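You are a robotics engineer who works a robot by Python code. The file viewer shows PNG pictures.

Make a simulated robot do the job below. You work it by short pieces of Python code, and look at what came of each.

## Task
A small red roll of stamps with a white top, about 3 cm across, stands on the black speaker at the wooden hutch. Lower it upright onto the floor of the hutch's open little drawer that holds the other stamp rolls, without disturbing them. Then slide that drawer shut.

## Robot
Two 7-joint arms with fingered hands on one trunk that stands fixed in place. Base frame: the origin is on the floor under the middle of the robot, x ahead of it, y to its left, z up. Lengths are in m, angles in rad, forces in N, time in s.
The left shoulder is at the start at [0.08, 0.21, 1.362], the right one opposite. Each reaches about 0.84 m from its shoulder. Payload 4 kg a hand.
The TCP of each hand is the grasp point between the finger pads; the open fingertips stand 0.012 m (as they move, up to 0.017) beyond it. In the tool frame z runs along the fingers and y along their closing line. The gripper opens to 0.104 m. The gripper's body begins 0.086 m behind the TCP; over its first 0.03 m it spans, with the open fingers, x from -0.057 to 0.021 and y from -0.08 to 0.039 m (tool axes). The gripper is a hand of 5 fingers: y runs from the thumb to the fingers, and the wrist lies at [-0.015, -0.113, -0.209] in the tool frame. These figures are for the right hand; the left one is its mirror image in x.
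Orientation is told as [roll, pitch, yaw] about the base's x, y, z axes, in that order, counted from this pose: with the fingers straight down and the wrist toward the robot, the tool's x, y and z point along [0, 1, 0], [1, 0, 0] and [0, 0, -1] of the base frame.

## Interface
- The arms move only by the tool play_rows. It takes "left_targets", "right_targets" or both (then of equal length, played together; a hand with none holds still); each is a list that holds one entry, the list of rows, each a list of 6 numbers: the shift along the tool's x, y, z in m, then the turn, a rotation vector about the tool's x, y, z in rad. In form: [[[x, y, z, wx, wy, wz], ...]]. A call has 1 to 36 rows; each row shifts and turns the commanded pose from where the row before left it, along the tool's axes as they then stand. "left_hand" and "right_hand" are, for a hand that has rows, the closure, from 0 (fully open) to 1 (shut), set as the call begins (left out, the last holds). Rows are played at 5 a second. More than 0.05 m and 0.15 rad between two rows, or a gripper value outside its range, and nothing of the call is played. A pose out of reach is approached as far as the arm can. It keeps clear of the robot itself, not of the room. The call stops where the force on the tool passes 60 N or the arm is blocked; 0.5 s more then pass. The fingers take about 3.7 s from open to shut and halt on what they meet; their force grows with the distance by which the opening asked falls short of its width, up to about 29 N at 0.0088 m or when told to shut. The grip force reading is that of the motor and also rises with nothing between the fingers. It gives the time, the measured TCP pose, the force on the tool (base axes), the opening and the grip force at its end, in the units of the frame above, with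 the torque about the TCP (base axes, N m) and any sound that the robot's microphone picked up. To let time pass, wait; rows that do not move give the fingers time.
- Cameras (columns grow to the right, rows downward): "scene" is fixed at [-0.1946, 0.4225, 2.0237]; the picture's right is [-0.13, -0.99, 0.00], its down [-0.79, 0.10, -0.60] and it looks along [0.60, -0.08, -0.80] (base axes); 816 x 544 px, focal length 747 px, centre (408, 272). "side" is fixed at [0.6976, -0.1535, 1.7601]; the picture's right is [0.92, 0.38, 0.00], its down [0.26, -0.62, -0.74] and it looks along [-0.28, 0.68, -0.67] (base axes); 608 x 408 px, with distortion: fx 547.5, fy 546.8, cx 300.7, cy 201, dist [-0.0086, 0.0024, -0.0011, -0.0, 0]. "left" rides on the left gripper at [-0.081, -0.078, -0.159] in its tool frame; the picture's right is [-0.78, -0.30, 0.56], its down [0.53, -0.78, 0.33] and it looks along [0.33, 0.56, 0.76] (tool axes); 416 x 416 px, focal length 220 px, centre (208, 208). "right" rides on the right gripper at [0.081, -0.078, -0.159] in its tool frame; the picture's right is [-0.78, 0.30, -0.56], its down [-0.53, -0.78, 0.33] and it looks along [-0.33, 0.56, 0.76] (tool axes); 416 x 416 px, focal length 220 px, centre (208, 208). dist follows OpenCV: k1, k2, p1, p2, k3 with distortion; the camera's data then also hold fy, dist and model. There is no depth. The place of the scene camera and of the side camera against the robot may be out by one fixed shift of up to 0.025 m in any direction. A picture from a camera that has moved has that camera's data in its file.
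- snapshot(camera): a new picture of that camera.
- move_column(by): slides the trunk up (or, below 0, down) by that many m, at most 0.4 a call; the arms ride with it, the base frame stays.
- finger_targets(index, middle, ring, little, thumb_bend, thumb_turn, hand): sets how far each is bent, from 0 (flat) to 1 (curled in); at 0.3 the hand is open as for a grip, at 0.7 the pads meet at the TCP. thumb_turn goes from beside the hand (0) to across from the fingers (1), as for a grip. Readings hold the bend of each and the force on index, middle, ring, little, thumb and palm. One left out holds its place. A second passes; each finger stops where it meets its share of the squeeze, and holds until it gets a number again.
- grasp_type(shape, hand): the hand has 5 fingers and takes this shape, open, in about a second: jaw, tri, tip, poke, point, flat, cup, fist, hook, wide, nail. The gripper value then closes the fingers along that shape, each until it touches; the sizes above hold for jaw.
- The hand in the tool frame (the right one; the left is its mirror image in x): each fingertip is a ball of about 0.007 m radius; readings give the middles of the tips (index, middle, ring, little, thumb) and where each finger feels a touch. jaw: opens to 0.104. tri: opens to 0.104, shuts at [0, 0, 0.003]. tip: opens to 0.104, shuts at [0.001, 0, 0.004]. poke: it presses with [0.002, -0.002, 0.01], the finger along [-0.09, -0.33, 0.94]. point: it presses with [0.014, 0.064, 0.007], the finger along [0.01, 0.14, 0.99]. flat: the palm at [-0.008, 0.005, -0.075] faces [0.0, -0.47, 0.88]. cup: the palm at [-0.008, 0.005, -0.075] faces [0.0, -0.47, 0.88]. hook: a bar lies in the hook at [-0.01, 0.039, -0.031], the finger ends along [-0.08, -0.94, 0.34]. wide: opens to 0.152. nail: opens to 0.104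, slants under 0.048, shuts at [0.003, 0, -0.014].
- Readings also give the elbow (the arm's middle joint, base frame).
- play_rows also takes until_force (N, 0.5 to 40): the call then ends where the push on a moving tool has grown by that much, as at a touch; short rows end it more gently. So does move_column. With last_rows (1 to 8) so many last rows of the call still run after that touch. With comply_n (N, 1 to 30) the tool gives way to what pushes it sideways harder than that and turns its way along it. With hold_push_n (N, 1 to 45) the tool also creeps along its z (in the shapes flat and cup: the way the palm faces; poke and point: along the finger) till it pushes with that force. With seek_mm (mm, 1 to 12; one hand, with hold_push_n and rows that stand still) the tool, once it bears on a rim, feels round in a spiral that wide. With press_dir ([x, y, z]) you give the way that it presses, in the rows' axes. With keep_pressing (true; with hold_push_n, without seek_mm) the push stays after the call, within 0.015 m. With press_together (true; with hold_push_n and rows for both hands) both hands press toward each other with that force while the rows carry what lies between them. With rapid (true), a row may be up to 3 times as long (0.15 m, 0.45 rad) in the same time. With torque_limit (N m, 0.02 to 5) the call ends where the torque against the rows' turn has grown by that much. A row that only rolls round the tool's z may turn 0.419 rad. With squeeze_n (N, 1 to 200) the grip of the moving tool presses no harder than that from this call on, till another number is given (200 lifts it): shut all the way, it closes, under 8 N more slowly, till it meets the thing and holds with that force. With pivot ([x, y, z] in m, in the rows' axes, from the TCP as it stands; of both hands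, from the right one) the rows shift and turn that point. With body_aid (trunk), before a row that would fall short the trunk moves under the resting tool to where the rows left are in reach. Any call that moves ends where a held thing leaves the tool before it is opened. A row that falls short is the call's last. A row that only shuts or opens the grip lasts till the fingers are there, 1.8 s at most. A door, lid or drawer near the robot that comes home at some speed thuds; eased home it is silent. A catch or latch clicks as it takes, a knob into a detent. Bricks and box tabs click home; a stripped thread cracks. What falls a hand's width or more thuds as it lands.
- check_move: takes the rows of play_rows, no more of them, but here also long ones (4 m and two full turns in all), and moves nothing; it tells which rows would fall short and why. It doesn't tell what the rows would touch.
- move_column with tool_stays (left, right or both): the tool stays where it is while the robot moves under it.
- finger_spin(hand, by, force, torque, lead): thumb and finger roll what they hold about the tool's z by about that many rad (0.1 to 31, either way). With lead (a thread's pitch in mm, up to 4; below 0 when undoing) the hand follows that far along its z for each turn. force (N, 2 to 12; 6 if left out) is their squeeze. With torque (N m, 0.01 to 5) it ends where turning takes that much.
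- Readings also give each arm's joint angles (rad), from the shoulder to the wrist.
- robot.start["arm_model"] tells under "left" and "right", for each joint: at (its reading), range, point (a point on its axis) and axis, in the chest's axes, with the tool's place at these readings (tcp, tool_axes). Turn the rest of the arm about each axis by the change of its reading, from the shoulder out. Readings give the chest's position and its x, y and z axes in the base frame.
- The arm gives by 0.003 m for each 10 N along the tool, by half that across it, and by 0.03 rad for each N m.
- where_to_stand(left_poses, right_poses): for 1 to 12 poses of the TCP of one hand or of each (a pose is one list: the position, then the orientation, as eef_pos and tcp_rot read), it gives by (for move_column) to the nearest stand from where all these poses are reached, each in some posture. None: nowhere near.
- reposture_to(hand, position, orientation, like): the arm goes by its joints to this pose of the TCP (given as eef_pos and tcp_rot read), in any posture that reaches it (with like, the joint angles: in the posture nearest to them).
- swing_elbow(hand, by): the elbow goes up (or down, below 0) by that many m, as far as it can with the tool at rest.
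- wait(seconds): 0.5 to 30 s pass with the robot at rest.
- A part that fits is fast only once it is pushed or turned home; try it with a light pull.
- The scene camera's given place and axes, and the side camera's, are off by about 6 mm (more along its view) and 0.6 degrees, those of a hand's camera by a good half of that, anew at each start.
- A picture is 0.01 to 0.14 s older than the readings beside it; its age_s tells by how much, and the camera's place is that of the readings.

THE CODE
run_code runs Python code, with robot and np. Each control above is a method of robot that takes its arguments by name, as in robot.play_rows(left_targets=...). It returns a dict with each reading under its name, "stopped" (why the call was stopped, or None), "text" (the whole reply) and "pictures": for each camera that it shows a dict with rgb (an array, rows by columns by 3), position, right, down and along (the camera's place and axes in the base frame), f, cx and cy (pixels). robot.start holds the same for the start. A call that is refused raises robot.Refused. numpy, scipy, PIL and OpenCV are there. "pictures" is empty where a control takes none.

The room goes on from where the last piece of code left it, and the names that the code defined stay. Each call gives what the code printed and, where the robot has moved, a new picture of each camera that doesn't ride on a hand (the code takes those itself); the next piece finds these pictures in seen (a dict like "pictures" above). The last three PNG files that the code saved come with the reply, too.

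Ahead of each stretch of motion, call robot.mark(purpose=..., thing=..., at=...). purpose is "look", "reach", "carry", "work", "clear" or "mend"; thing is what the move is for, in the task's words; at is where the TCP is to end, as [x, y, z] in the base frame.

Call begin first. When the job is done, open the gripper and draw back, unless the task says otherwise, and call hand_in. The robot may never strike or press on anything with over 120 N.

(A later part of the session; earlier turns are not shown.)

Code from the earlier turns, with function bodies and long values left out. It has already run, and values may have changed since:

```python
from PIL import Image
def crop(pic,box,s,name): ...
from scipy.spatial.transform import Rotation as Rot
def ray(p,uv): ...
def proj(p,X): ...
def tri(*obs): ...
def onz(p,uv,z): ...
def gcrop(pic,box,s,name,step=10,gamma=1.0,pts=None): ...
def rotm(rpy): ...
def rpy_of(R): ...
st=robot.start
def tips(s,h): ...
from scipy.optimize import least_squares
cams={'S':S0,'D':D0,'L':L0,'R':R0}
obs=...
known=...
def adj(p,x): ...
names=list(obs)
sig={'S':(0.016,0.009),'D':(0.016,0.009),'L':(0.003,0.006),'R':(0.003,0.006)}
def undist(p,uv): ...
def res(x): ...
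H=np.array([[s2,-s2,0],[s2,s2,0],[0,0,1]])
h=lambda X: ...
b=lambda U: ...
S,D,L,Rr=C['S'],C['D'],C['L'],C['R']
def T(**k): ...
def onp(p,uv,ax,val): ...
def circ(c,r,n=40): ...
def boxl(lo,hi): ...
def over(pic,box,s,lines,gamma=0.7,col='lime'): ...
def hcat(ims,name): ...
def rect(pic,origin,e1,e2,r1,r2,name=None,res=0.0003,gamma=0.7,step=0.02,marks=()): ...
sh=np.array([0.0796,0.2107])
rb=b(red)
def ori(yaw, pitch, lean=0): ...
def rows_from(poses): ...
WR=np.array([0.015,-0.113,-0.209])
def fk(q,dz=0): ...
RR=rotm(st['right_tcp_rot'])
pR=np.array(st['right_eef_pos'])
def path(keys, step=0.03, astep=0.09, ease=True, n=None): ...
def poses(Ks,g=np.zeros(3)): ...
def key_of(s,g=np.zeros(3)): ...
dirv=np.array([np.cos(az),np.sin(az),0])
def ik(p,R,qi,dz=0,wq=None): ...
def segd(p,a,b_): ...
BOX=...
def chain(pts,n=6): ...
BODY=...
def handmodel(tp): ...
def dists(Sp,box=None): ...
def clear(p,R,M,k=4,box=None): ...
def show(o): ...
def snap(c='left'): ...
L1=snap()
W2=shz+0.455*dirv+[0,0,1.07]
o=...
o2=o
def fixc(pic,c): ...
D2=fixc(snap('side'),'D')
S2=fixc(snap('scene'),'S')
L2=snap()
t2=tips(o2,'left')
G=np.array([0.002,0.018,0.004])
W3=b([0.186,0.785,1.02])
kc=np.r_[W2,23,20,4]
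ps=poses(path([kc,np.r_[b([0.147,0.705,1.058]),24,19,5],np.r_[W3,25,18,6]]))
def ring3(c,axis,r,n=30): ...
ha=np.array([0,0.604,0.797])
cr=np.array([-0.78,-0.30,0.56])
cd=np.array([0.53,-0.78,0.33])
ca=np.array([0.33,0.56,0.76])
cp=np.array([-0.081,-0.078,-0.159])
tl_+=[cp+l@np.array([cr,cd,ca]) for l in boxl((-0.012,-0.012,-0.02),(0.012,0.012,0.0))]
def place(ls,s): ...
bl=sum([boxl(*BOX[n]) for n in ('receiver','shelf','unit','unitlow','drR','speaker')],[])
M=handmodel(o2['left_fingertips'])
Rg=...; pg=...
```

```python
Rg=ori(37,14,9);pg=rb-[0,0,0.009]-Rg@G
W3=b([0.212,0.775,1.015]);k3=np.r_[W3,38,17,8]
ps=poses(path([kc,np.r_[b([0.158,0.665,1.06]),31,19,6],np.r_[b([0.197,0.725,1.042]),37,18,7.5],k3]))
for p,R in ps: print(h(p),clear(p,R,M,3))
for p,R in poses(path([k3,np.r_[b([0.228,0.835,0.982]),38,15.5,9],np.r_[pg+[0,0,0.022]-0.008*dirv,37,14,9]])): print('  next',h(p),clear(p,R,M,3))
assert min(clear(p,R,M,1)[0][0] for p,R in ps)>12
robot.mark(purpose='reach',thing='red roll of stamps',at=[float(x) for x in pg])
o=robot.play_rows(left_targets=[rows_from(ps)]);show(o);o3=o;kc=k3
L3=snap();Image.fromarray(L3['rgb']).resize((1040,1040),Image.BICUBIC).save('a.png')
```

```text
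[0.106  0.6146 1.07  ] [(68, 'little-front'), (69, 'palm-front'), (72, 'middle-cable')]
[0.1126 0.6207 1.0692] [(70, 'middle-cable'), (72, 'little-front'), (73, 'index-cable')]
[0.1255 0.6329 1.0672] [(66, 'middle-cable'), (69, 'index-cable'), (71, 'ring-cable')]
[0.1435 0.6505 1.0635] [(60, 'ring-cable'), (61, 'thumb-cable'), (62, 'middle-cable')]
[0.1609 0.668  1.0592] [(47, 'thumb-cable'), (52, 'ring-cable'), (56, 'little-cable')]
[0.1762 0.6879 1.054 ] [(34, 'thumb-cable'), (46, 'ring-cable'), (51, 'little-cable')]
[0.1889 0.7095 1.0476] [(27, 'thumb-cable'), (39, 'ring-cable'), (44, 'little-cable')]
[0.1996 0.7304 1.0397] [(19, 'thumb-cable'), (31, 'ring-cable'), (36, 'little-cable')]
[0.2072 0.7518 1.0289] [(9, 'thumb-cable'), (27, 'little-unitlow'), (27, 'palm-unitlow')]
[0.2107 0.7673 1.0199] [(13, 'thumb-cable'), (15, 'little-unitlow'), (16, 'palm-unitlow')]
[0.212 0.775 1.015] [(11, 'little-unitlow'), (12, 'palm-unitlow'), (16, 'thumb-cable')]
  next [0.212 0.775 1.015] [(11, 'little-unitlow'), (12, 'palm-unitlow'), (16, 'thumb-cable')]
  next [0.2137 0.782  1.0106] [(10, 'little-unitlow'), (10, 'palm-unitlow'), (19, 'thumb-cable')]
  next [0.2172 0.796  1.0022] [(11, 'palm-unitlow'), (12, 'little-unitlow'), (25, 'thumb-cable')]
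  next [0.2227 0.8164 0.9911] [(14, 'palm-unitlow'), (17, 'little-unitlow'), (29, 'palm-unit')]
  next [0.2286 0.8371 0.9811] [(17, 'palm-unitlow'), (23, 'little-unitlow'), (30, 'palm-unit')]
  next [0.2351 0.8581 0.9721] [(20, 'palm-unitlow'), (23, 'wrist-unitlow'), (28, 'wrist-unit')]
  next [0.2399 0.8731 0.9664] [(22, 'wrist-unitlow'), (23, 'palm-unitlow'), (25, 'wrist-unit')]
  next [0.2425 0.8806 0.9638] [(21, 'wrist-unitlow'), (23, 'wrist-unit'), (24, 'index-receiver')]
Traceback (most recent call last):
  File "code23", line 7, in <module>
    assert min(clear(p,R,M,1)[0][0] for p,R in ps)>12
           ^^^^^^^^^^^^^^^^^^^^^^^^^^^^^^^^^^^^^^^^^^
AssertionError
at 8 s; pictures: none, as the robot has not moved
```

```python
W3=b([0.223,0.782,1.025]);k3=np.r_[W3,40,17,7]
ps=poses(path([kc,np.r_[b([0.162,0.665,1.065]),31,19,5],np.r_[b([0.205,0.725,1.052]),38,18,6.5],k3]))
for p,R in ps[5:]: print(h(p),clear(p,R,M,3))
for p,R in poses(path([k3,np.r_[b([0.234,0.835,0.988]),39,15.5,8],np.r_[pg+[0,0,0.022]-0.008*dirv,37,14,9]])): print('  next',h(p),clear(p,R,M,3))
assert min(clear(p,R,M,1)[0][0] for p,R in ps)>14
robot.mark(purpose='reach',thing='red roll of stamps',at=[float(x) for x in pg])
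o=robot.play_rows(left_targets=[rows_from(ps)]);show(o);o3=o;kc=k3
L3=snap();Image.fromarray(L3['rgb']).resize((1040,1040),Image.BICUBIC).save('a.png')
```

```text
[0.1757 0.6804 1.0626] [(45, 'thumb-cable'), (55, 'ring-cable'), (60, 'little-cable')]
[0.1896 0.6999 1.0587] [(38, 'thumb-cable'), (51, 'ring-cable'), (56, 'little-cable')]
[0.2018 0.7195 1.0536] [(33, 'thumb-cable'), (46, 'ring-cable'), (50, 'little-cable')]
[0.2118 0.7389 1.0469] [(26, 'thumb-cable'), (40, 'ring-cable'), (43, 'little-unit')]
[0.2186 0.7596 1.0373] [(20, 'thumb-cable'), (29, 'little-unit'), (29, 'little-unitlow')]
[0.2218 0.7745 1.0293] [(22, 'little-unitlow'), (22, 'palm-unitlow'), (24, 'palm-unit')]
[0.223 0.782 1.025] [(20, 'little-unitlow'), (21, 'palm-unitlow'), (25, 'little-unit')]
  next [0.223 0.782 1.025] [(20, 'little-unitlow'), (21, 'palm-unitlow'), (25, 'little-unit')]
  next [0.2247 0.7898 1.0188] [(21, 'little-unitlow'), (21, 'palm-unitlow'), (27, 'palm-unit')]
  next [0.2281 0.8059 1.007 ] [(23, 'palm-unitlow'), (24, 'little-unitlow'), (30, 'palm-unit')]
  next [0.2329 0.8295 0.9914] [(24, 'palm-unitlow'), (28, 'little-unitlow'), (33, 'palm-unit')]
  next [0.2376 0.8539 0.9772] [(25, 'palm-unitlow'), (30, 'index-receiver'), (30, 'wrist-unitlow')]
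  next [0.2409 0.8716 0.9681] [(24, 'wrist-unitlow'), (25, 'palm-unitlow'), (26, 'index-receiver')]
  next [0.2425 0.8806 0.9638] [(21, 'wrist-unitlow'), (23, 'wrist-unit'), (24, 'index-receiver')]
stopped None t 10.3
hutch [0.2227 0.781  1.0263] key [40.  16.8  7.1]
time_s: 10.3
left_eef_pos: [0.7097, 0.3948, 1.0263]
left_tcp_rot: [-0.124, -0.294, 0.699]
left_wrist_force: [0.2, -0.7, 0.1]
left_torque: [0.01, 0.0, -0.01]
left_finger_gap: 0.048
left_finger_force: 0.1
left_shape: fingers
left_bend: [0.37, 0.37, 0.98, 0.93, 0.68, 0.98]
left_finger forces: [0.0, 0.0, 0.1, 0.0, 0.1, 0.0]
left_fingertips: [[-0.0059, 0.05, 0.0036], [0.0107, 0.0497, 0.0041], [0.0254, -0.0116, -0.0598], [0.0335, -0.0165, -0.0554], [-0.0058, -0.0136, 0.0038]]
left_joint angles: [-0.007, 0.787, 0.48, 0.969, -0.56, -0.759, 0.422]
left_elbow: [0.2789, 0.2008, 1.138]
left joints allow a turn about the tool's z of: [1.571, -1.047]
trunk travel left (down, up): [-0.737, 0.103]
chest position: [0.0042, 0.0009, 1.3625]
chest axes: [[1.0, 0.0, -0.0034], [0.0, 1.0, -0.0009], [0.0034, 0.0009, 1.0]]
at 10 s; pictures: scene, side, a.png
```

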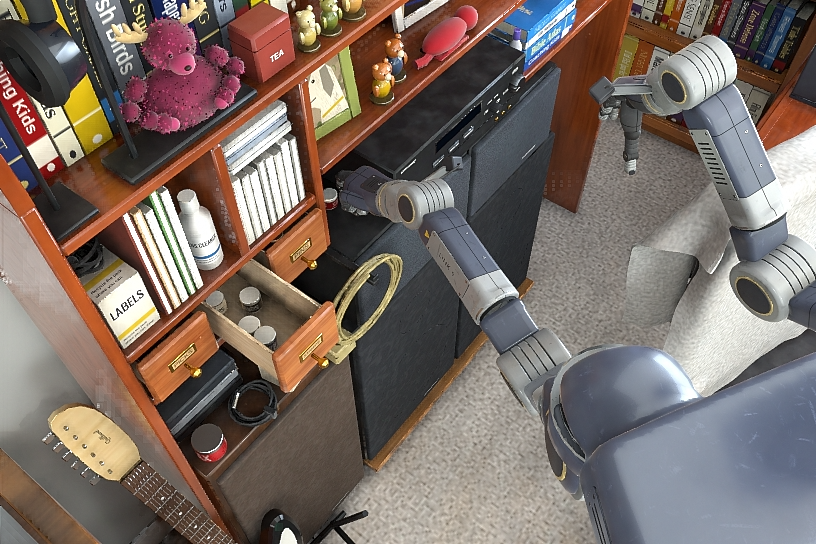

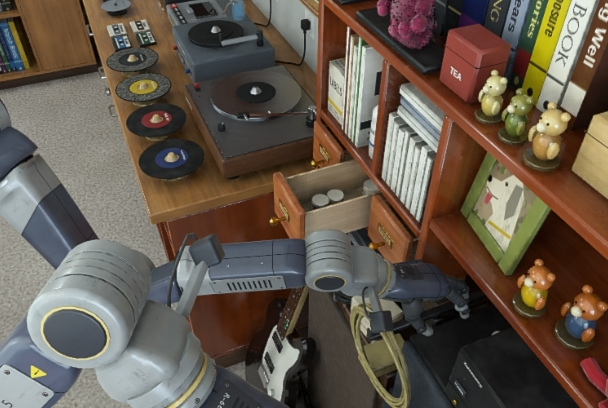

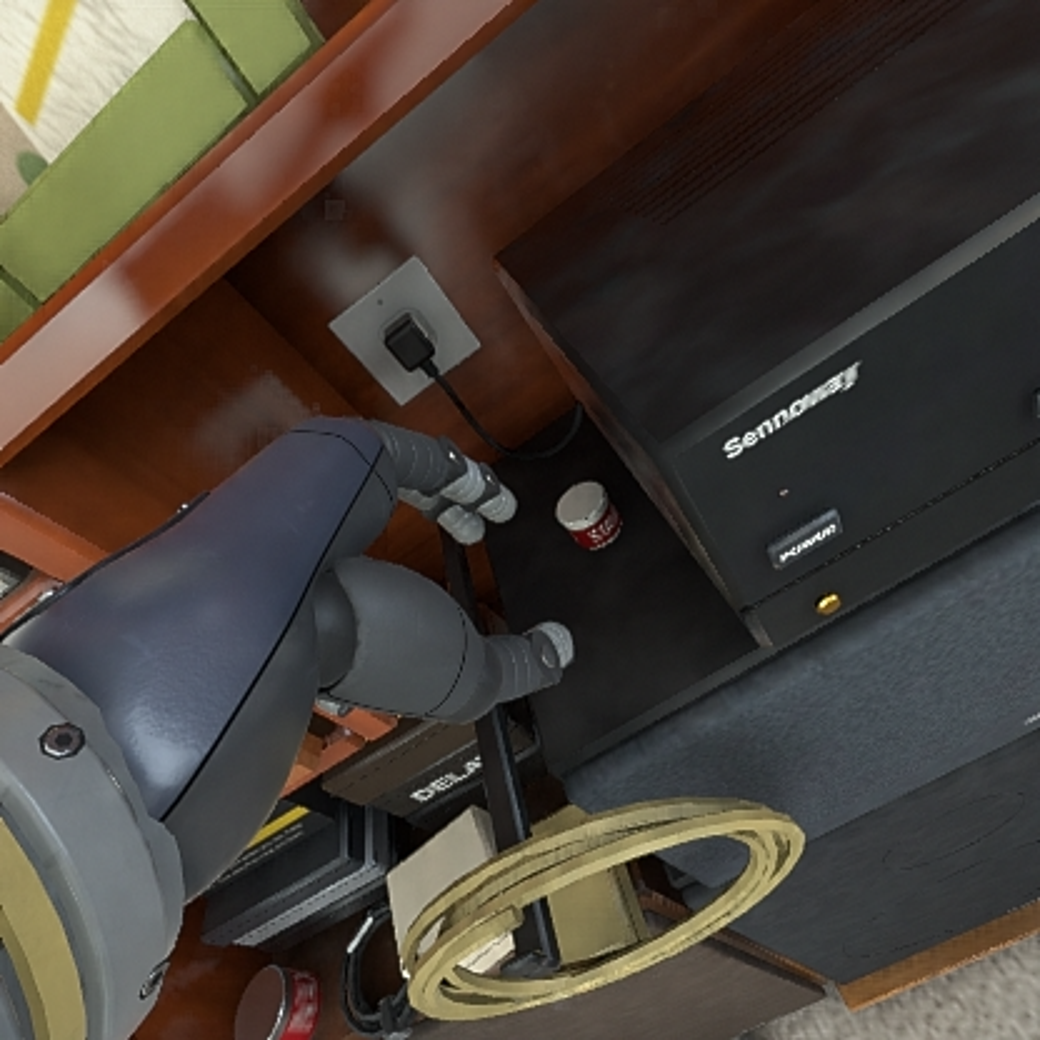

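```python
c=robot.check_move(right_targets=[rows_from([(pR,RR),(pR+[0,0,0.25],RR)])]);print(c['text'].split('\n')[0])
up=np.array([0,0,0.245])
pp=poses([k3])+[(p+up,R) for p,R in poses(path([k3,np.r_[b([0.234,0.835,0.988]),39,15.5,8],np.r_[pg+[0,0,0.022]-0.004*dirv,37,14,9],np.r_[pg,37,14,9]]))]
c2=robot.check_move(left_targets=[rows_from(pp)]);print(c2['text'].split('\n')[0],(pg+Rg@WR)[2])
assert c['text'].startswith('every') and c2['text'].startswith('every')
robot.mark(purpose='reach',thing='red roll of stamps',at=[float(x) for x in pg])
o=robot.move_column(by=-0.245,tool_stays='both');print(o['text']);show(o);o4=o
L4=snap();gcrop(L4,(165,165,285,285),9,'a.png',gamma=0.7)
```

```text
every row is in reach
every row is in reach 1.112463493908579
time_s: 14.3
left_eef_pos: [0.71, 0.3951, 1.0268]
left_tcp_rot: [-0.124, -0.294, 0.699]
left_wrist_force: [0.2, -0.7, 0.6]
left_torque: [0.03, 0.0, 0.0]
left_finger_gap: 0.048
left_finger_force: 0.1
left_shape: fingers
left_bend: [0.37, 0.37, 0.98, 0.98, 0.68, 0.98]
left_finger forces: [0.1, 0.0, 0.0, 0.0, 0.0, 0.1]
left_fingertips: [[-0.0059, 0.05, 0.0036], [0.0107, 0.0497, 0.0041], [0.0243, -0.0118, -0.0595], [0.035, -0.0131, -0.0642], [-0.0058, -0.0136, 0.0038]]
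left_joint angles: [0.0, 1.213, 0.428, 1.11, -0.588, -1.276, 0.22]
left_elbow: [0.3544, 0.2004, 0.9965]
right_eef_pos: [0.6035, 0.0192, 1.2395]
right_tcp_rot: [-0.004, 0.003, 0.0]
right_wrist_force: [-0.6, 0.3, -0.2]
right_torque: [-0.02, 0.0, -0.03]
right_finger_gap: 0.1037
right_finger_force: 0.0
right_shape: jaw
right_bend: [0.3, 0.3, 0.3, 0.3, 0.3, 0.97]
right_finger forces: [0.0, 0.0, 0.1, 0.1, 0.1, 0.1]
right_fingertips: [[0.0068, 0.0575, 0.0025], [-0.0114, 0.0587, 0.0033], [-0.0276, 0.0592, -0.0001], [-0.0432, 0.0568, -0.0188], [0.0003, -0.0595, 0.0027]]
right_joint angles: [-0.419, 1.922, -0.19, 0.567, -0.068, -1.892, 0.367]
right_elbow: [0.343, -0.095, 1.2056]
trunk travel left (down, up): [-0.492, 0.348]
chest position: [0.0043, 0.0008, 1.1182]
chest axes: [[1.0, 0.0, -0.0036], [0.0, 1.0, -0.0009], [0.0036, 0.0009, 1.0]]
stopped None t 14.3
hutch [0.2227 0.7814 1.0268] key [40.  16.8  7.1]
time_s: 14.3
left_eef_pos: [0.71, 0.3951, 1.0268]
left_tcp_rot: [-0.124, -0.294, 0.699]
left_wrist_force: [0.2, -0.7, 0.6]
left_torque: [0.03, 0.0, 0.0]
left_finger_gap: 0.048
left_finger_force: 0.1
left_shape: fingers
left_bend: [0.37, 0.37, 0.98, 0.98, 0.68, 0.98]
left_finger forces: [0.1, 0.0, 0.0, 0.0, 0.0, 0.1]
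left_fingertips: [[-0.0059, 0.05, 0.0036], [0.0107, 0.0497, 0.0041], [0.0243, -0.0118, -0.0595], [0.035, -0.0131, -0.0642], [-0.0058, -0.0136, 0.0038]]
left_joint angles: [0.0, 1.213, 0.428, 1.11, -0.588, -1.276, 0.22]
left_elbow: [0.3544, 0.2004, 0.9965]
trunk travel left (down, up): [-0.492, 0.348]
chest position: [0.0043, 0.0008, 1.1182]
chest axes: [[1.0, 0.0, -0.0036], [0.0, 1.0, -0.0009], [0.0036, 0.0009, 1.0]]
at 14 s; pictures: scene, side, a.png
```

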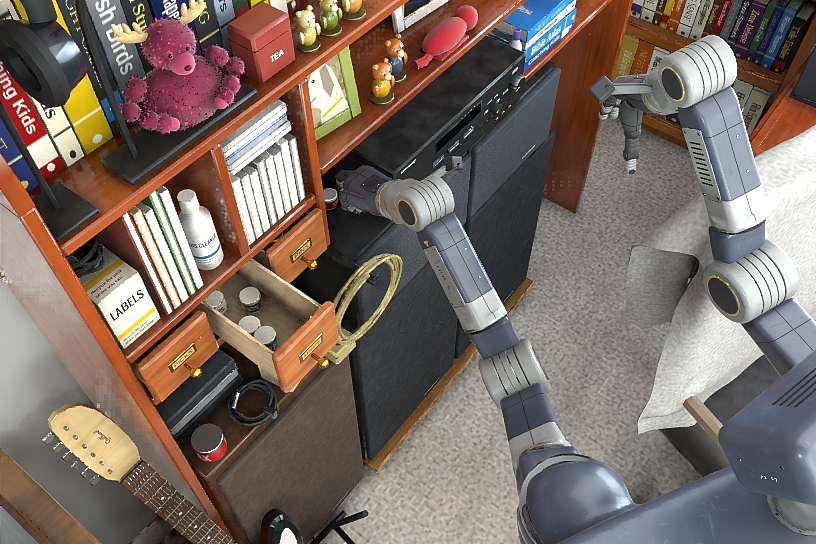

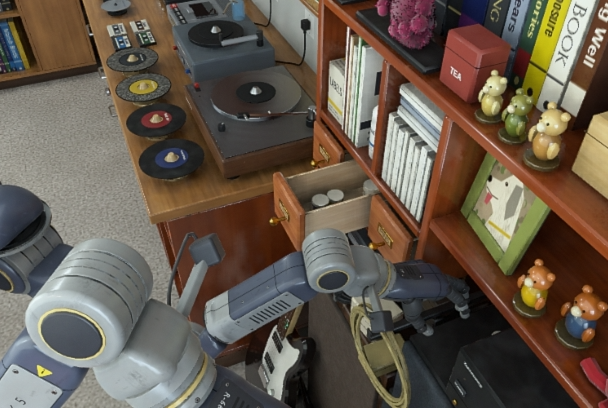

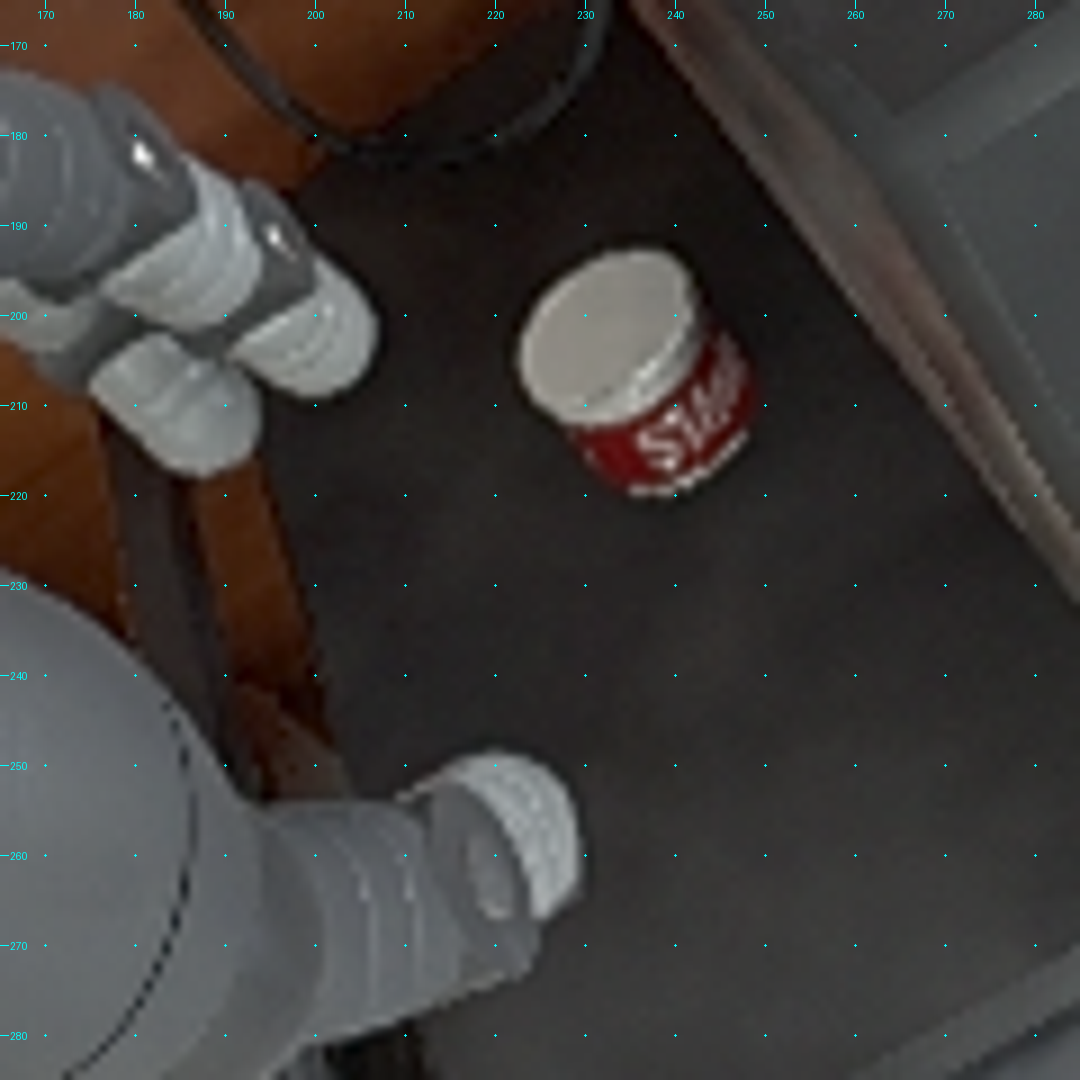

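```python
def adjl(p,x):
    q=dict(p);B=np.array([p['right'],p['down'],p['along']]).T
    q['position']=p['position']+B@x[:3];Bn=B@Rot.from_rotvec(x[3:]).as_matrix()
    q['right'],q['down'],q['along']=Bn.T
    return q
def add(c,d,s=2.5):
    for n,uv in d.items(): obs.setdefault(n,{})[c]=(uv[0]/s,uv[1]/s)
cams.update(L1=L1,L2=L2,L3=L3,L4=L4)
add('L1',dict(jack=(741,399),pwr=(720,355),b1=(812,270),b2=(857,227),b3=(901,184),j1=(1001,141),j2=(1023,121),knob=(301,890),knobR=(428,565),eye=(317,123),col1=(433,149),col2=(395,217),red=(597,425)))
add('L2',dict(jack=(736,380),pwr=(711,331),b1=(814,233),b2=(864,184),b3=(913,135),j1=(1023,90),knob=(219,977),eye=(238,54),col1=(376,87),col2=(335,169)))
add('L3',dict(jack=(827,602),pwr=(806,540)))
add('L2',dict(red=(231.4,164.2)),1);add('L4',dict(red=(232.3,200.8)),1);add('S',dict(red=(328.7,194.2),knob=(323.7,362.7),knobR=(312.2,264.7)),1)
obs['rcv_tl'].pop('L');
t4=tips(o4,'left')
known2=known+[('D',t2[4],(300.8,290.6)),('D',t2[0],(339.2,282)),('L4',t4[0],(199.6,201.8)),('L4',t4[1],(187.2,211)),('L4',t4[4],(220.5,258))]
def bundle():
    global names
    names=list(obs)
    def mk(x):
        return {c:(adjl(p,x[12:18]) if c[0]=='L' else adj(p,x[{'S':0,'D':6,'R':18}[c]:][:6])) for c,p in cams.items()}
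    U={(n,c):undist(cams[c],uv) for n in names for c,uv in obs[n].items()}
    X0=np.array([tri(*[(cams[c],uv) for c,uv in obs[n].items()])[0] for n in names])
    def res(x):
        Cc=mk(x);r=[]
        for n,Xi in zip(names,x[24:].reshape(-1,3)):
            for c in obs[n]: r+=list((proj(Cc[c],Xi)-U[n,c])/0.5)
        for c,Xi,uv in known2: r+=list((proj(Cc[c],Xi)-undist(cams[c],uv))/0.8)
        for i,c in enumerate('SDLR'): r+=list(x[6*i:6*i+3]/sig[c][0])+list(x[6*i+3:6*i+6]/sig[c][1])
        return np.array(r)
    s=least_squares(res,np.r_[np.zeros(24),X0.ravel()],loss='soft_l1')
    return s,mk(s.x),dict(zip(names,s.x[24:].reshape(-1,3)))
sol,C,PX=bundle();XL=sol.x[12:18]
print(sol.cost,sol.x[:24].reshape(4,6))
for n in ('red','A','B','C','Dr','knob','knobR','knobL','jack','post'): print(n,h(PX[n]),[(c,np.round(proj(C[c],PX[n])-undist(cams[c],uv),1).tolist()) for c,uv in obs[n].items()])
red=h(PX['red']);rb=PX['red']
lines=[circ(red,0.016),circ(red-[0,0,.025],0.016)]
hcat([over(C['L4'],(215,185,255,225),14,lines),over(C['L2'],(215,148,255,188),14,lines),over(C['D'],(480,320,510,350),12,lines)],'a.png')
```

```text
62.869152424456026 [[ 0.0039  0.0105 -0.0149  0.0024 -0.0055  0.0048]
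 [ 0.0108  0.006  -0.0065 -0.01   -0.0003 -0.002 ]
 [ 0.0007  0.0007 -0.0034 -0.0022  0.0004  0.0025]
 [ 0.0016  0.0033  0.0019 -0.0016 -0.0085  0.0014]]
red [0.2523 0.9127 0.9455] [('S', [-0.2, 0.1]), ('L', [-0.4, -0.4]), ('L1', [0.6, -0.5]), ('L2', [-1.0, 0.0]), ('L4', [0.2, 0.6])]
A [-0.0915  0.7242  1.0462] [('S', [0.2, -0.0]), ('D', [0.2, -0.0]), ('L', [-0.2, 0.3])]
B [-0.093   0.7562  1.0459] [('S', [0.0, -0.2]), ('D', [-0.0, 0.1]), ('L', [0.1, 0.3])]
C [-0.0549  0.7936  1.0476] [('S', [0.0, 0.0]), ('L', [-0.0, -0.1])]
Dr [-0.0923  0.8349  1.0445] [('S', [-0.0, 0.3]), ('D', [0.1, -0.4]), ('L', [0.3, -0.5])]
knob [-0.073   0.6212  1.0441] [('D', [0.0, 0.5]), ('L', [-0.7, -0.1]), ('L1', [2.0, -1.3]), ('L2', [-0.7, 0.6]), ('S', [-0.0, 0.2])]
knobR [0.0528 0.7588 1.0465] [('D', [-0.3, 0.1]), ('L', [-0.5, 0.2]), ('L1', [0.2, 0.0]), ('S', [0.0, -0.2])]
knobL [-0.2006  0.7586  1.0454] [('S', [0.1, 0.1]), ('D', [0.1, -0.1])]
jack [0.3179 0.7718 0.9511] [('S', [-0.0, -0.6]), ('D', [0.6, 0.0]), ('L', [0.1, -0.1]), ('R', [-0.4, -0.0]), ('L1', [0.2, -0.3]), ('L2', [-1.8, 0.4]), ('L3', [0.3, 0.5])]
post [0.1349 0.8002 0.9903] [('S', [-0.3, -0.3]), ('D', [-1.1, 0.9]), ('L', [-0.7, -0.1])]
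at 14 s; pictures: a.png
```

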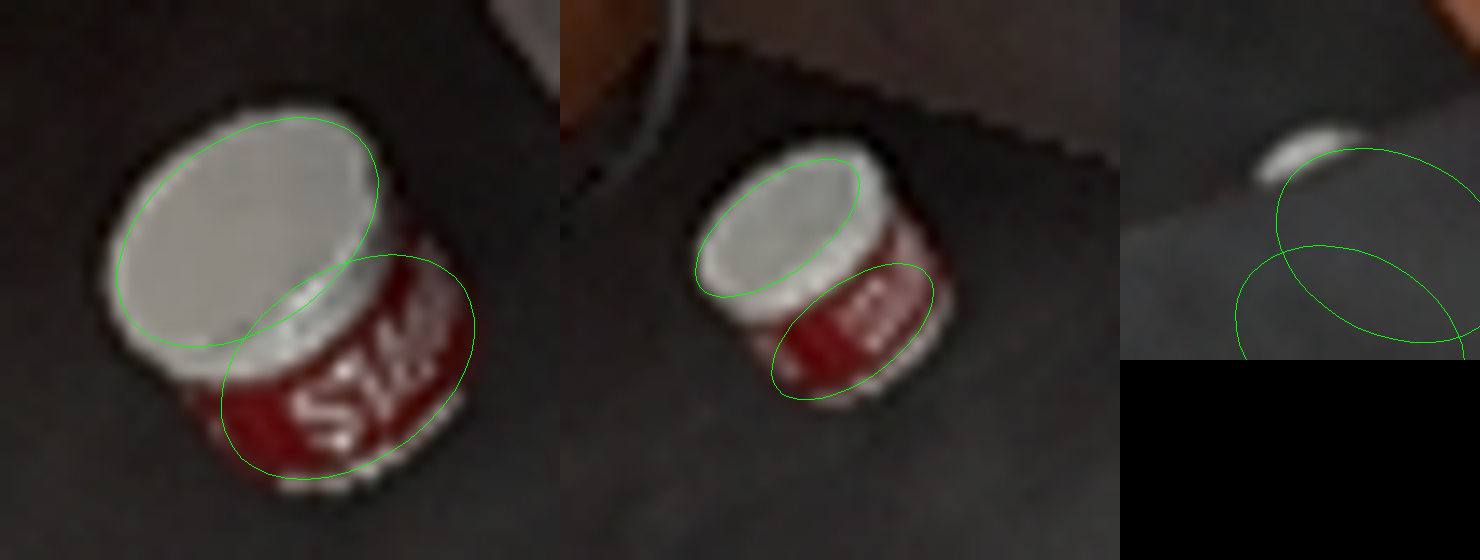

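```python
D2=fixc(D2,'D');D4=fixc(snap('side'),'D');S4=fixc(snap('scene'),'S')
def handrect(pic,s,x,**k):
    R=rotm(s['left_tcp_rot']);p=np.array(s['left_eef_pos'])
    return rect(pic,p+R[:,0]*x,R[:,1],R[:,2],(-0.1,0.075),(-0.15,0.025),gamma=0.5,res=0.00025,step=0.01,**k)
hcat([handrect(D2,o2,-0.006),handrect(C['L2'],o2,-0.006)],'a.png')
hcat([over(D4,(350,240,490,350),6,[],gamma=0.5),over(S4,(315,150,415,240),7,[],gamma=0.6)],'b.png')
R2_=rotm(o2['left_tcp_rot']);p2_=np.array(o2['left_eef_pos'])
for n,a,c in [('tip',(300.8,290.6),(220.5,258)),('IP',(291.5,284.5),(211,263)),('MCP',(278.5,269.5),(178,263)),('base',(272,256),(147,252)),('iPIP',(328.5,266.5),(176,186)),('iDIP',(335.5,277.5),(191,194))]:
    X,e=tri((D2,a),(C['L2'],c));print(n,R2_.T@(X-p2_),e)
```

```text
tip [-0.0062 -0.0138  0.0041] [0.0005 0.0005]
IP [-0.0071 -0.0219 -0.0155] [0.0001 0.0001]
MCP [-0.0077 -0.0281 -0.0551] [0.0009 0.0009]
base [-0.009  -0.0271 -0.0835] [0.0011 0.0011]
iPIP [-0.0095  0.0457 -0.0369] [0.0004 0.0004]
iDIP [-0.0094  0.049  -0.0123] [0.001 0.001]
at 14 s; pictures: a.png, b.png
```

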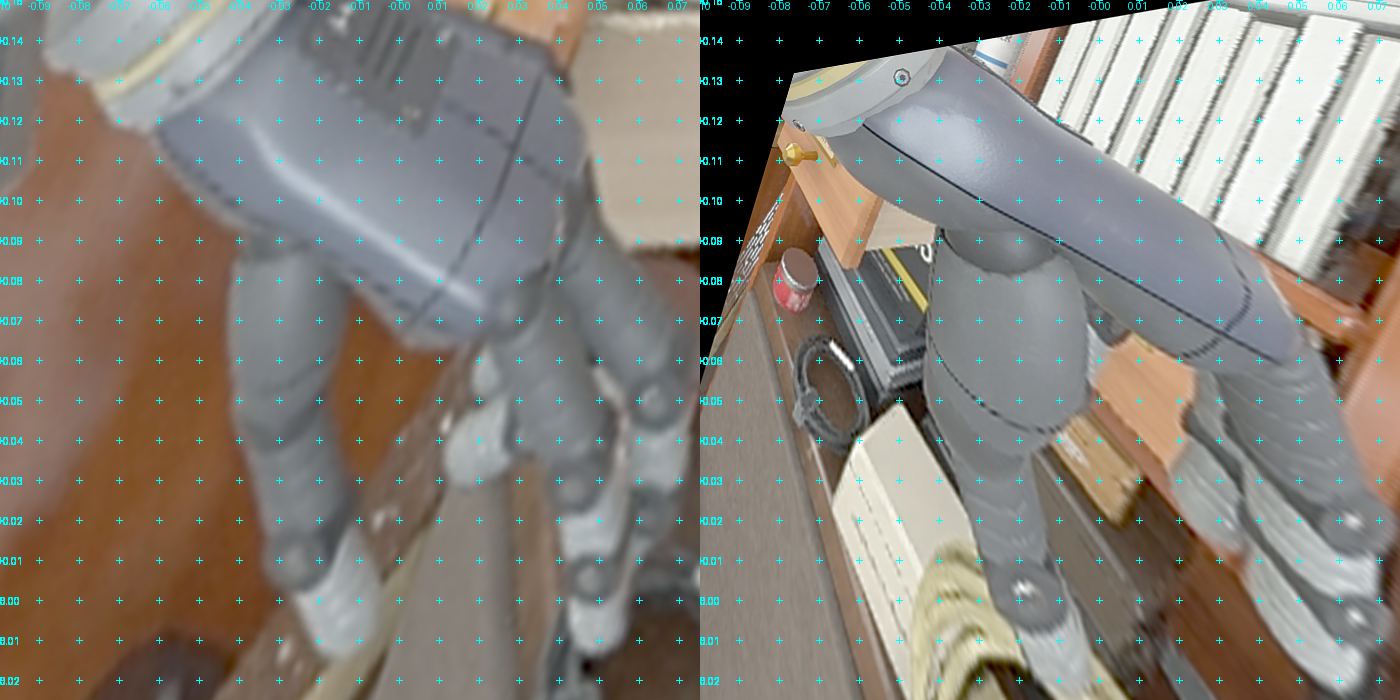

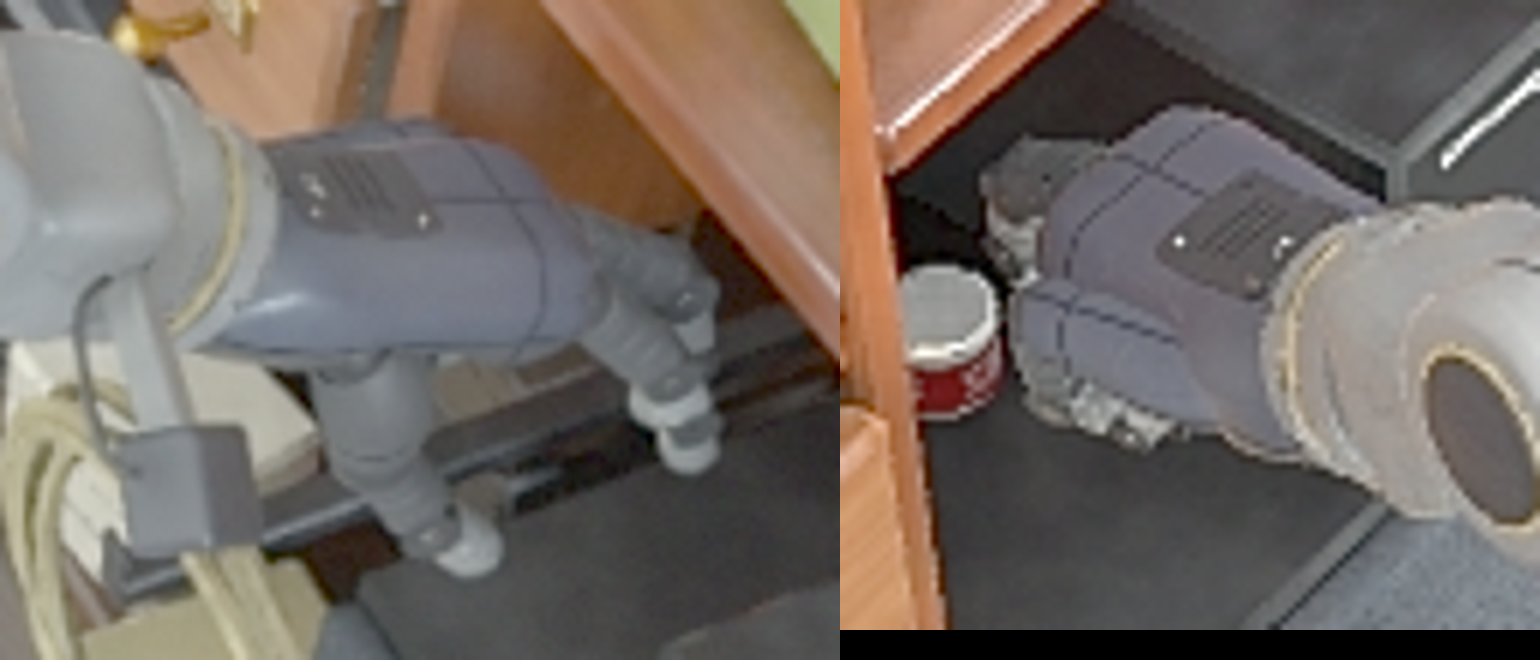

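```python
def handmodel(tp):
    tp=np.array(tp);M=dict(BODY)
    M['thumb']=chain([np.r_[tp[4],0.0078],np.r_[tp[4]+[-0.001,-0.008,-0.0195],0.0098],np.r_[-0.008,-0.028+(tp[4][1]+0.0136)*0.3,-0.055,0.0135],(-0.009,-0.027,-0.0835,0.0145)])
    for i,n in enumerate(('index','middle')):
        pip=np.array([(-0.0095,0.011)[i],0.0457+(tp[i][1]-0.05)*0.25,-0.037])
        M[n]=chain([np.r_[tp[i],0.007],np.r_[tp[i]*0.6+pip*0.4+[0,0.001,0],0.008],np.r_[pip,0.009],np.r_[(-0.013,0.01)[i],0.028,-0.072,0.011]])
    for i,n,x in((2,'ring',0.03),(3,'little',0.046)):
        M[n]=chain([np.r_[tp[i],0.007],(x-0.005,-0.008,-0.045,0.008),(x-0.002,0.014,-0.034,0.0095),(x,0.024,-0.072,0.011)])
    return M
M=handmodel(o4['left_fingertips'])
red=np.array([0.2495,0.9085,0.949]);rb=b(red)
BX=dict(BOX);BX['red']=(red-[0.0165,0.0165,0.025],red+[0.0165,0.0165,0.002])
Rg=ori(37,14.5,9);pg=rb-[0,0,0.010]-Rg@G
k5=np.r_[pg+[0,0,0.021]-0.002*dirv,37,14.5,9]
ps=poses(path([k3,np.r_[b([0.235,0.84,0.990]),39,15.5,8],k5],step=0.022))
for p,R in ps: print(h(p),clear(p,R,M,3,BX))
c2=robot.check_move(left_targets=[rows_from(ps+[(pg,Rg)])]);print(c2['text'],np.linalg.norm((pg+Rg@WR)[:2]-sh))
assert min(clear(p,R,M,1,BX)[0][0] for p,R in ps)>6 and c2['text'].startswith('every')
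robot.mark(purpose='reach',thing='red roll of stamps',at=[float(x) for x in pg])
o=robot.play_rows(left_targets=[rows_from(ps)],squeeze_n=8);show(o);o5=o;kc=k5
L5=snap();gcrop(adjl(L5,XL),(165,175,275,285),9,'a.png',gamma=0.7)
D5=fixc(snap('side'),'D');S5=fixc(snap('scene'),'S')
hcat([over(D5,(400,250,540,370),6,[],gamma=0.5),over(S5,(300,140,400,230),7,[],gamma=0.6)],'b.png')
```

```text
[0.223 0.782 1.025] [(21, 'palm-unitlow'), (22, 'little-unitlow'), (24, 'little-unit')]
[0.224  0.7873 1.0219] [(21, 'little-unitlow'), (21, 'palm-unitlow'), (25, 'little-unit')]
[0.226  0.798  1.0155] [(22, 'palm-unitlow'), (23, 'little-unitlow'), (27, 'palm-unit')]
[0.2291 0.8131 1.0064] [(23, 'palm-unitlow'), (26, 'little-unitlow'), (29, 'palm-unit')]
[0.2323 0.8281 0.9973] [(24, 'palm-unitlow'), (29, 'little-unitlow'), (31, 'palm-unit')]
[0.2357 0.8431 0.9881] [(25, 'palm-unitlow'), (32, 'little-unitlow'), (32, 'palm-unit')]
[0.2393 0.858  0.9788] [(26, 'palm-unitlow'), (28, 'middle-red'), (29, 'index-receiver')]
[0.2432 0.8728 0.9695] [(19, 'middle-red'), (22, 'index-red'), (24, 'index-receiver')]
[0.246  0.8831 0.9629] [(14, 'middle-red'), (15, 'thumb-red'), (16, 'index-red')]
[0.2474 0.8882 0.9596] [(9, 'thumb-red'), (14, 'middle-red'), (15, 'index-red')]
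every row is in reach
left fingertips at the last pose, as now bent (base frame): [[0.848, 0.478, 0.948], [0.838, 0.492, 0.946], [0.764, 0.465, 0.99], [0.757, 0.474, 0.992], [0.799, 0.441, 0.933]] 0.5976670171001051
stopped None t 17.3
hutch [0.2464 0.8893 0.9593] key [37.2 14.7  9. ]
time_s: 17.3
left_eef_pos: [0.8031, 0.4546, 0.9593]
left_tcp_rot: [-0.157, -0.256, 0.649]
left_wrist_force: [-1.1, -0.8, 0.3]
left_torque: [-0.01, -0.01, -0.01]
left_finger_gap: 0.0491
left_finger_force: 0.0
left_shape: fingers
left_bend: [0.37, 0.37, 0.98, 0.98, 0.68, 0.98]
left_finger forces: [0.0, 0.1, 0.0, 0.1, 0.1, 0.0]
left_fingertips: [[-0.0059, 0.05, 0.0036], [0.0107, 0.0497, 0.0041], [0.0243, -0.0118, -0.0595], [0.035, -0.0131, -0.0642], [-0.0062, -0.0143, 0.0044]]
left_joint angles: [0.264, 1.482, 0.426, 0.248, -0.567, -0.798, 0.367]
left_elbow: [0.369, 0.2784, 1.0741]
left joints allow a turn about the tool's z of: [0.524, -0.175]
trunk travel left (down, up): [-0.492, 0.348]
chest position: [0.0045, 0.0011, 1.1183]
chest axes: [[1.0, 0.0, -0.0037], [0.0, 1.0, -0.0012], [0.0037, 0.0012, 1.0]]
at 17 s; pictures: scene, side, a.png, b.png
```

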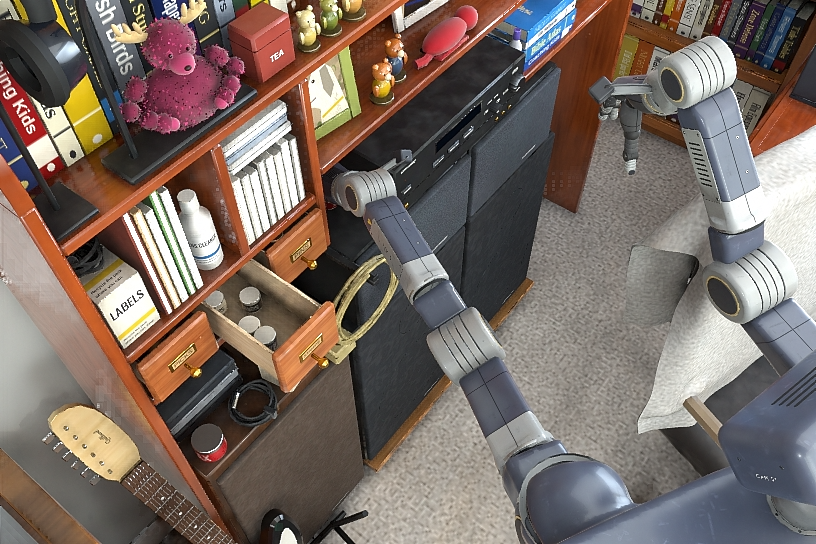

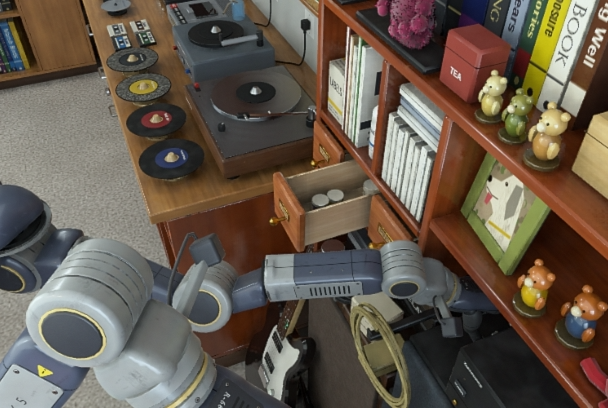

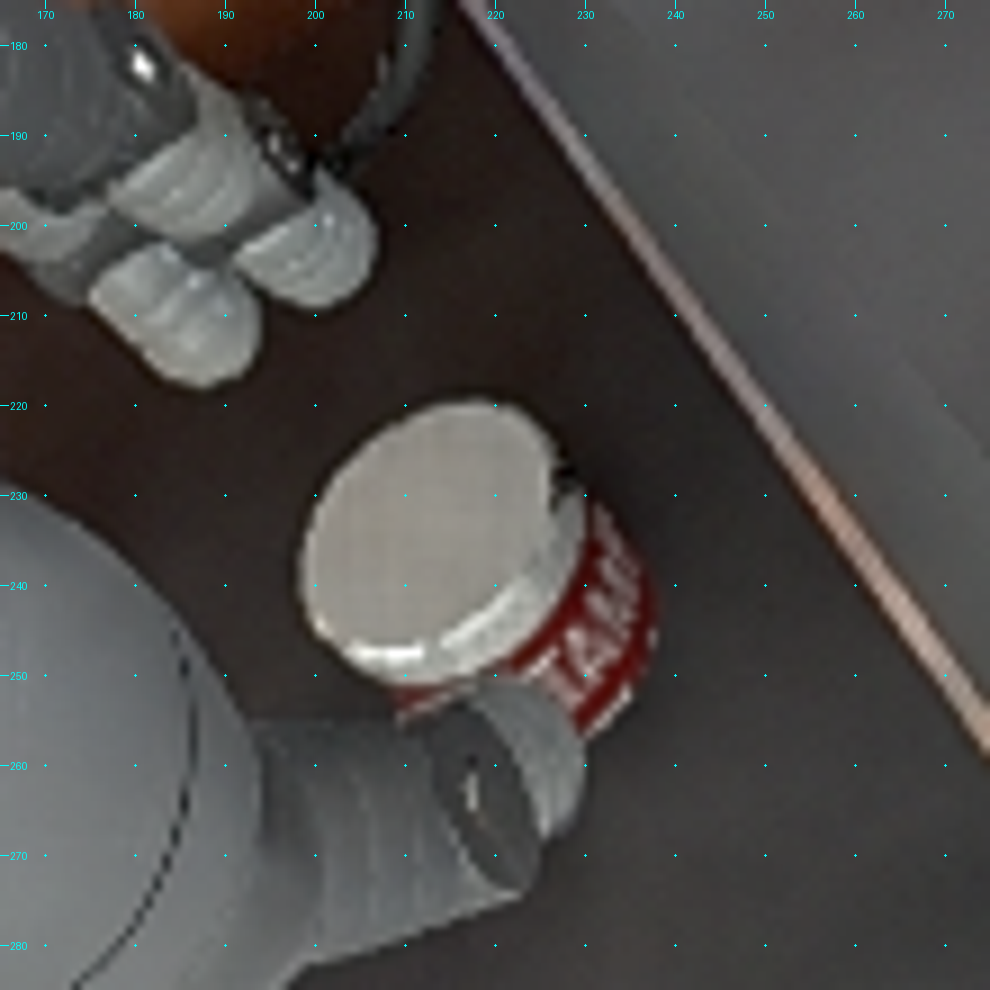

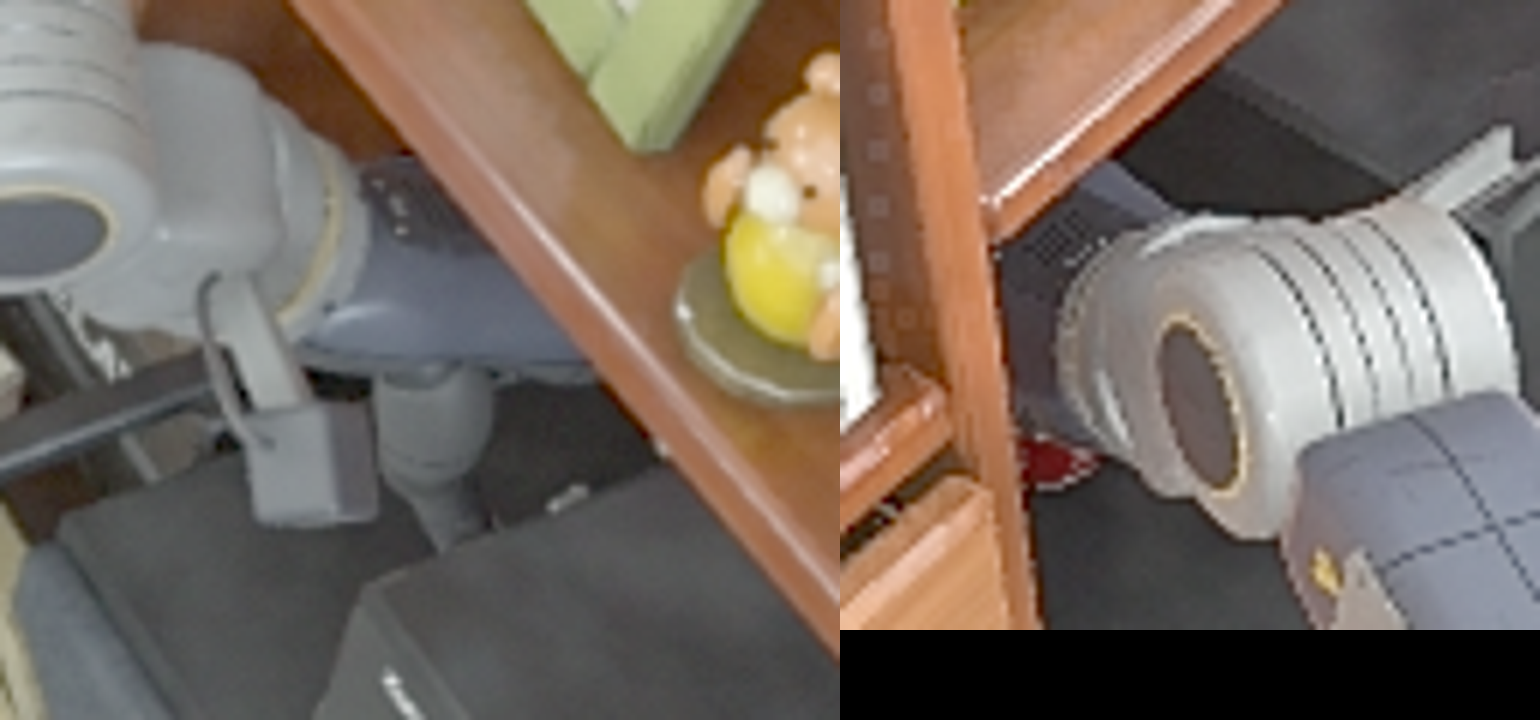

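```python
from scipy.ndimage import map_coordinates
def edgepts(pic,c,angs,rmin,rmax):
    g=pic['rgb'].astype(float).mean(2);out=[]
    for a in np.radians(angs):
        r=np.arange(rmin,rmax,0.05);v=map_coordinates(g,[c[1]+r*np.sin(a)-.5,c[0]+r*np.cos(a)-.5],order=3)
        i=np.argmin(np.gradient(v));out.append((c[0]+r[i]*np.cos(a),c[1]+r[i]*np.sin(a)))
    return np.array(out)
L5c=adjl(L5,XL)
E=[(C['L4'],edgepts(L4,(232.3,200.8),range(150,320,10),5,14)),(L5c,edgepts(L5,(212.5,234),range(135,320,8),9,20))]
def rimres(x): return np.concatenate([[ (np.linalg.norm(onp(p,uv,2,x[2])[:2]-x[:2])-x[3])*1000 for uv in e] for p,e in E])
s=least_squares(rimres,np.r_[red,0.016]);print(s.x,np.abs(s.fun).mean())
print(tri((C['L4'],(232.3,200.8)),(L5c,(212.5,234)))[0]@H.T,tri((C['L4'],(232.3,200.8)),(L5c,(212.5,234)),(C['S'],(328.7,194.2)),(C['L2'],(231.4,164.2)),(C['L'],(213.3,132.6)))[0]@H.T)
for z in (0.945,0.947,0.949,0.951,0.953):
    s1=least_squares(lambda x:[(np.linalg.norm(onp(L5c,uv,2,z)[:2]-x[:2])-x[2])*1000 for uv in E[1][1]],[.25,.91,.016]);print(z,s1.x)
r5=s.x[:3]
lines=[circ(r5,s.x[3]),circ(r5-[0,0,.025],s.x[3])]
hcat([over(C['L4'],(215,185,255,225),12,lines),over(L5c,(190,212,245,267),10,lines),over(D5,(480,315,520,355),11,lines)],'a.png')
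print(h(tips(o5,'left')))
```

```text
[0.2547 0.8993 0.9576 0.0152] 0.6443766142888361
[0.2541 0.9006 0.9561] [0.2526 0.9122 0.9445]
0.945 [0.2527 0.911  0.0165]
0.947 [0.2531 0.9091 0.0163]
0.949 [0.2536 0.9072 0.0161]
0.951 [0.254  0.9053 0.0159]
0.953 [0.2544 0.9034 0.0157]
[[0.2594 0.937  0.9694]
 [0.2433 0.9397 0.9663]
 [0.21   0.8688 1.0095]
 [0.1985 0.8683 1.012 ]
 [0.2514 0.8755 0.9524]]
at 17 s; pictures: a.png
```

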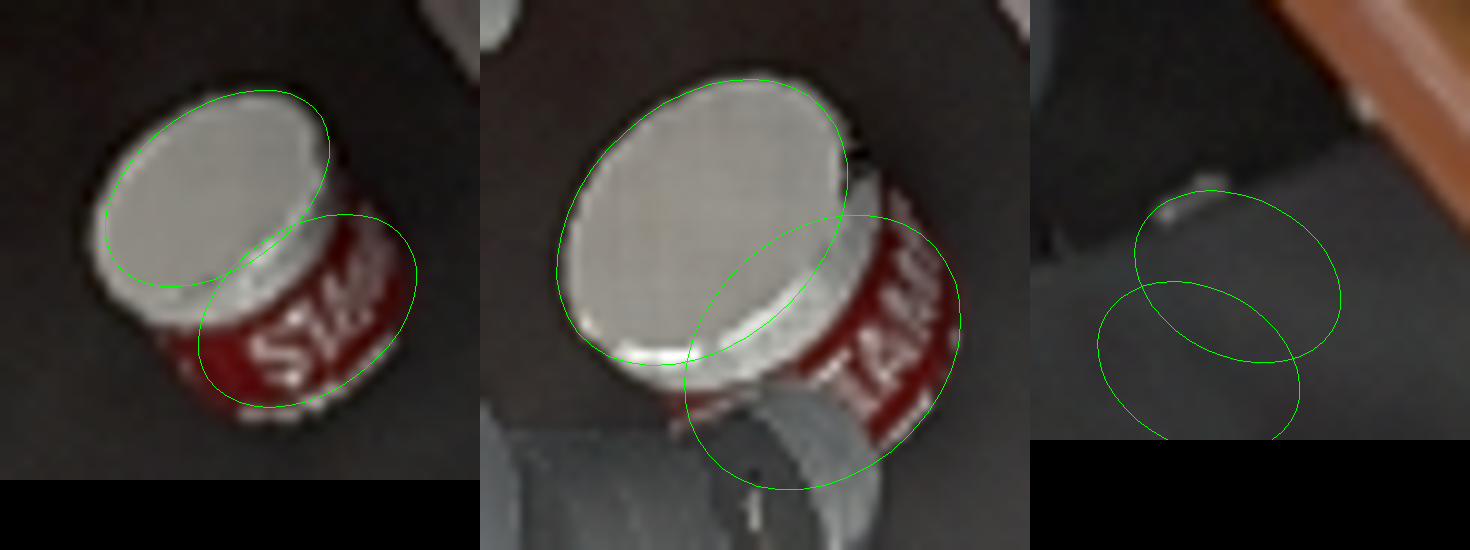

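```python
dz=np.cumsum([0,2,3.5,3.5,2.5,1.5]+[1]*13)/1000
Ks=[k5+np.r_[b([0.002*min(1,d/0.009),0,-d]),0,0,0] for d in dz]
ps=poses(Ks)
robot.mark(purpose='reach',thing='red roll of stamps',at=[float(x) for x in k5[:3]+b([0.002,0,-0.02])])
o=robot.play_rows(left_targets=[rows_from(ps)],until_force=2.0);show(o);o6=o
print(h(tips(o6,'left')))
L6=adjl(snap(),XL);gcrop(L6,(155,170,265,280),9,'a.png',gamma=0.7)
```

```text
stopped None t 21.4
hutch [0.2482 0.8873 0.9344] key [37.2 14.6  9. ]
time_s: 21.4
left_eef_pos: [0.8029, 0.4519, 0.9344]
left_tcp_rot: [-0.157, -0.254, 0.649]
left_wrist_force: [0.8, -0.5, 0.6]
left_torque: [-0.02, -0.05, -0.01]
left_finger_gap: 0.0497
left_finger_force: 1.0
left_shape: fingers
left_bend: [0.37, 0.37, 0.98, 0.98, 0.67, 0.99]
left_finger forces: [0.1, 0.0, 0.0, 0.0, 0.9, 0.0]
left_fingertips: [[-0.0059, 0.05, 0.0036], [0.0107, 0.0497, 0.0041], [0.0243, -0.0118, -0.0595], [0.035, -0.0131, -0.0642], [-0.0046, -0.0143, 0.0035]]
left_touch: [-, -, -, -, [0.0004, -0.0163, 0.0128]]
left_joint angles: [0.262, 1.438, 0.419, 0.244, -0.569, -0.754, 0.382]
left_elbow: [0.3682, 0.2807, 1.0598]
left joints allow a turn about the tool's z of: [0.524, -0.175]
trunk travel left (down, up): [-0.492, 0.348]
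chest position: [0.0044, 0.0011, 1.1183]
chest axes: [[1.0, 0.0, -0.0037], [0.0, 1.0, -0.0011], [0.0037, 0.0011, 1.0]]
[[0.2612 0.935  0.9444]
 [0.2451 0.9377 0.9413]
 [0.2118 0.8668 0.9846]
 [0.2003 0.8664 0.9872]
 [0.2514 0.8736 0.9282]]
at 21 s; pictures: scene, side, a.png
```

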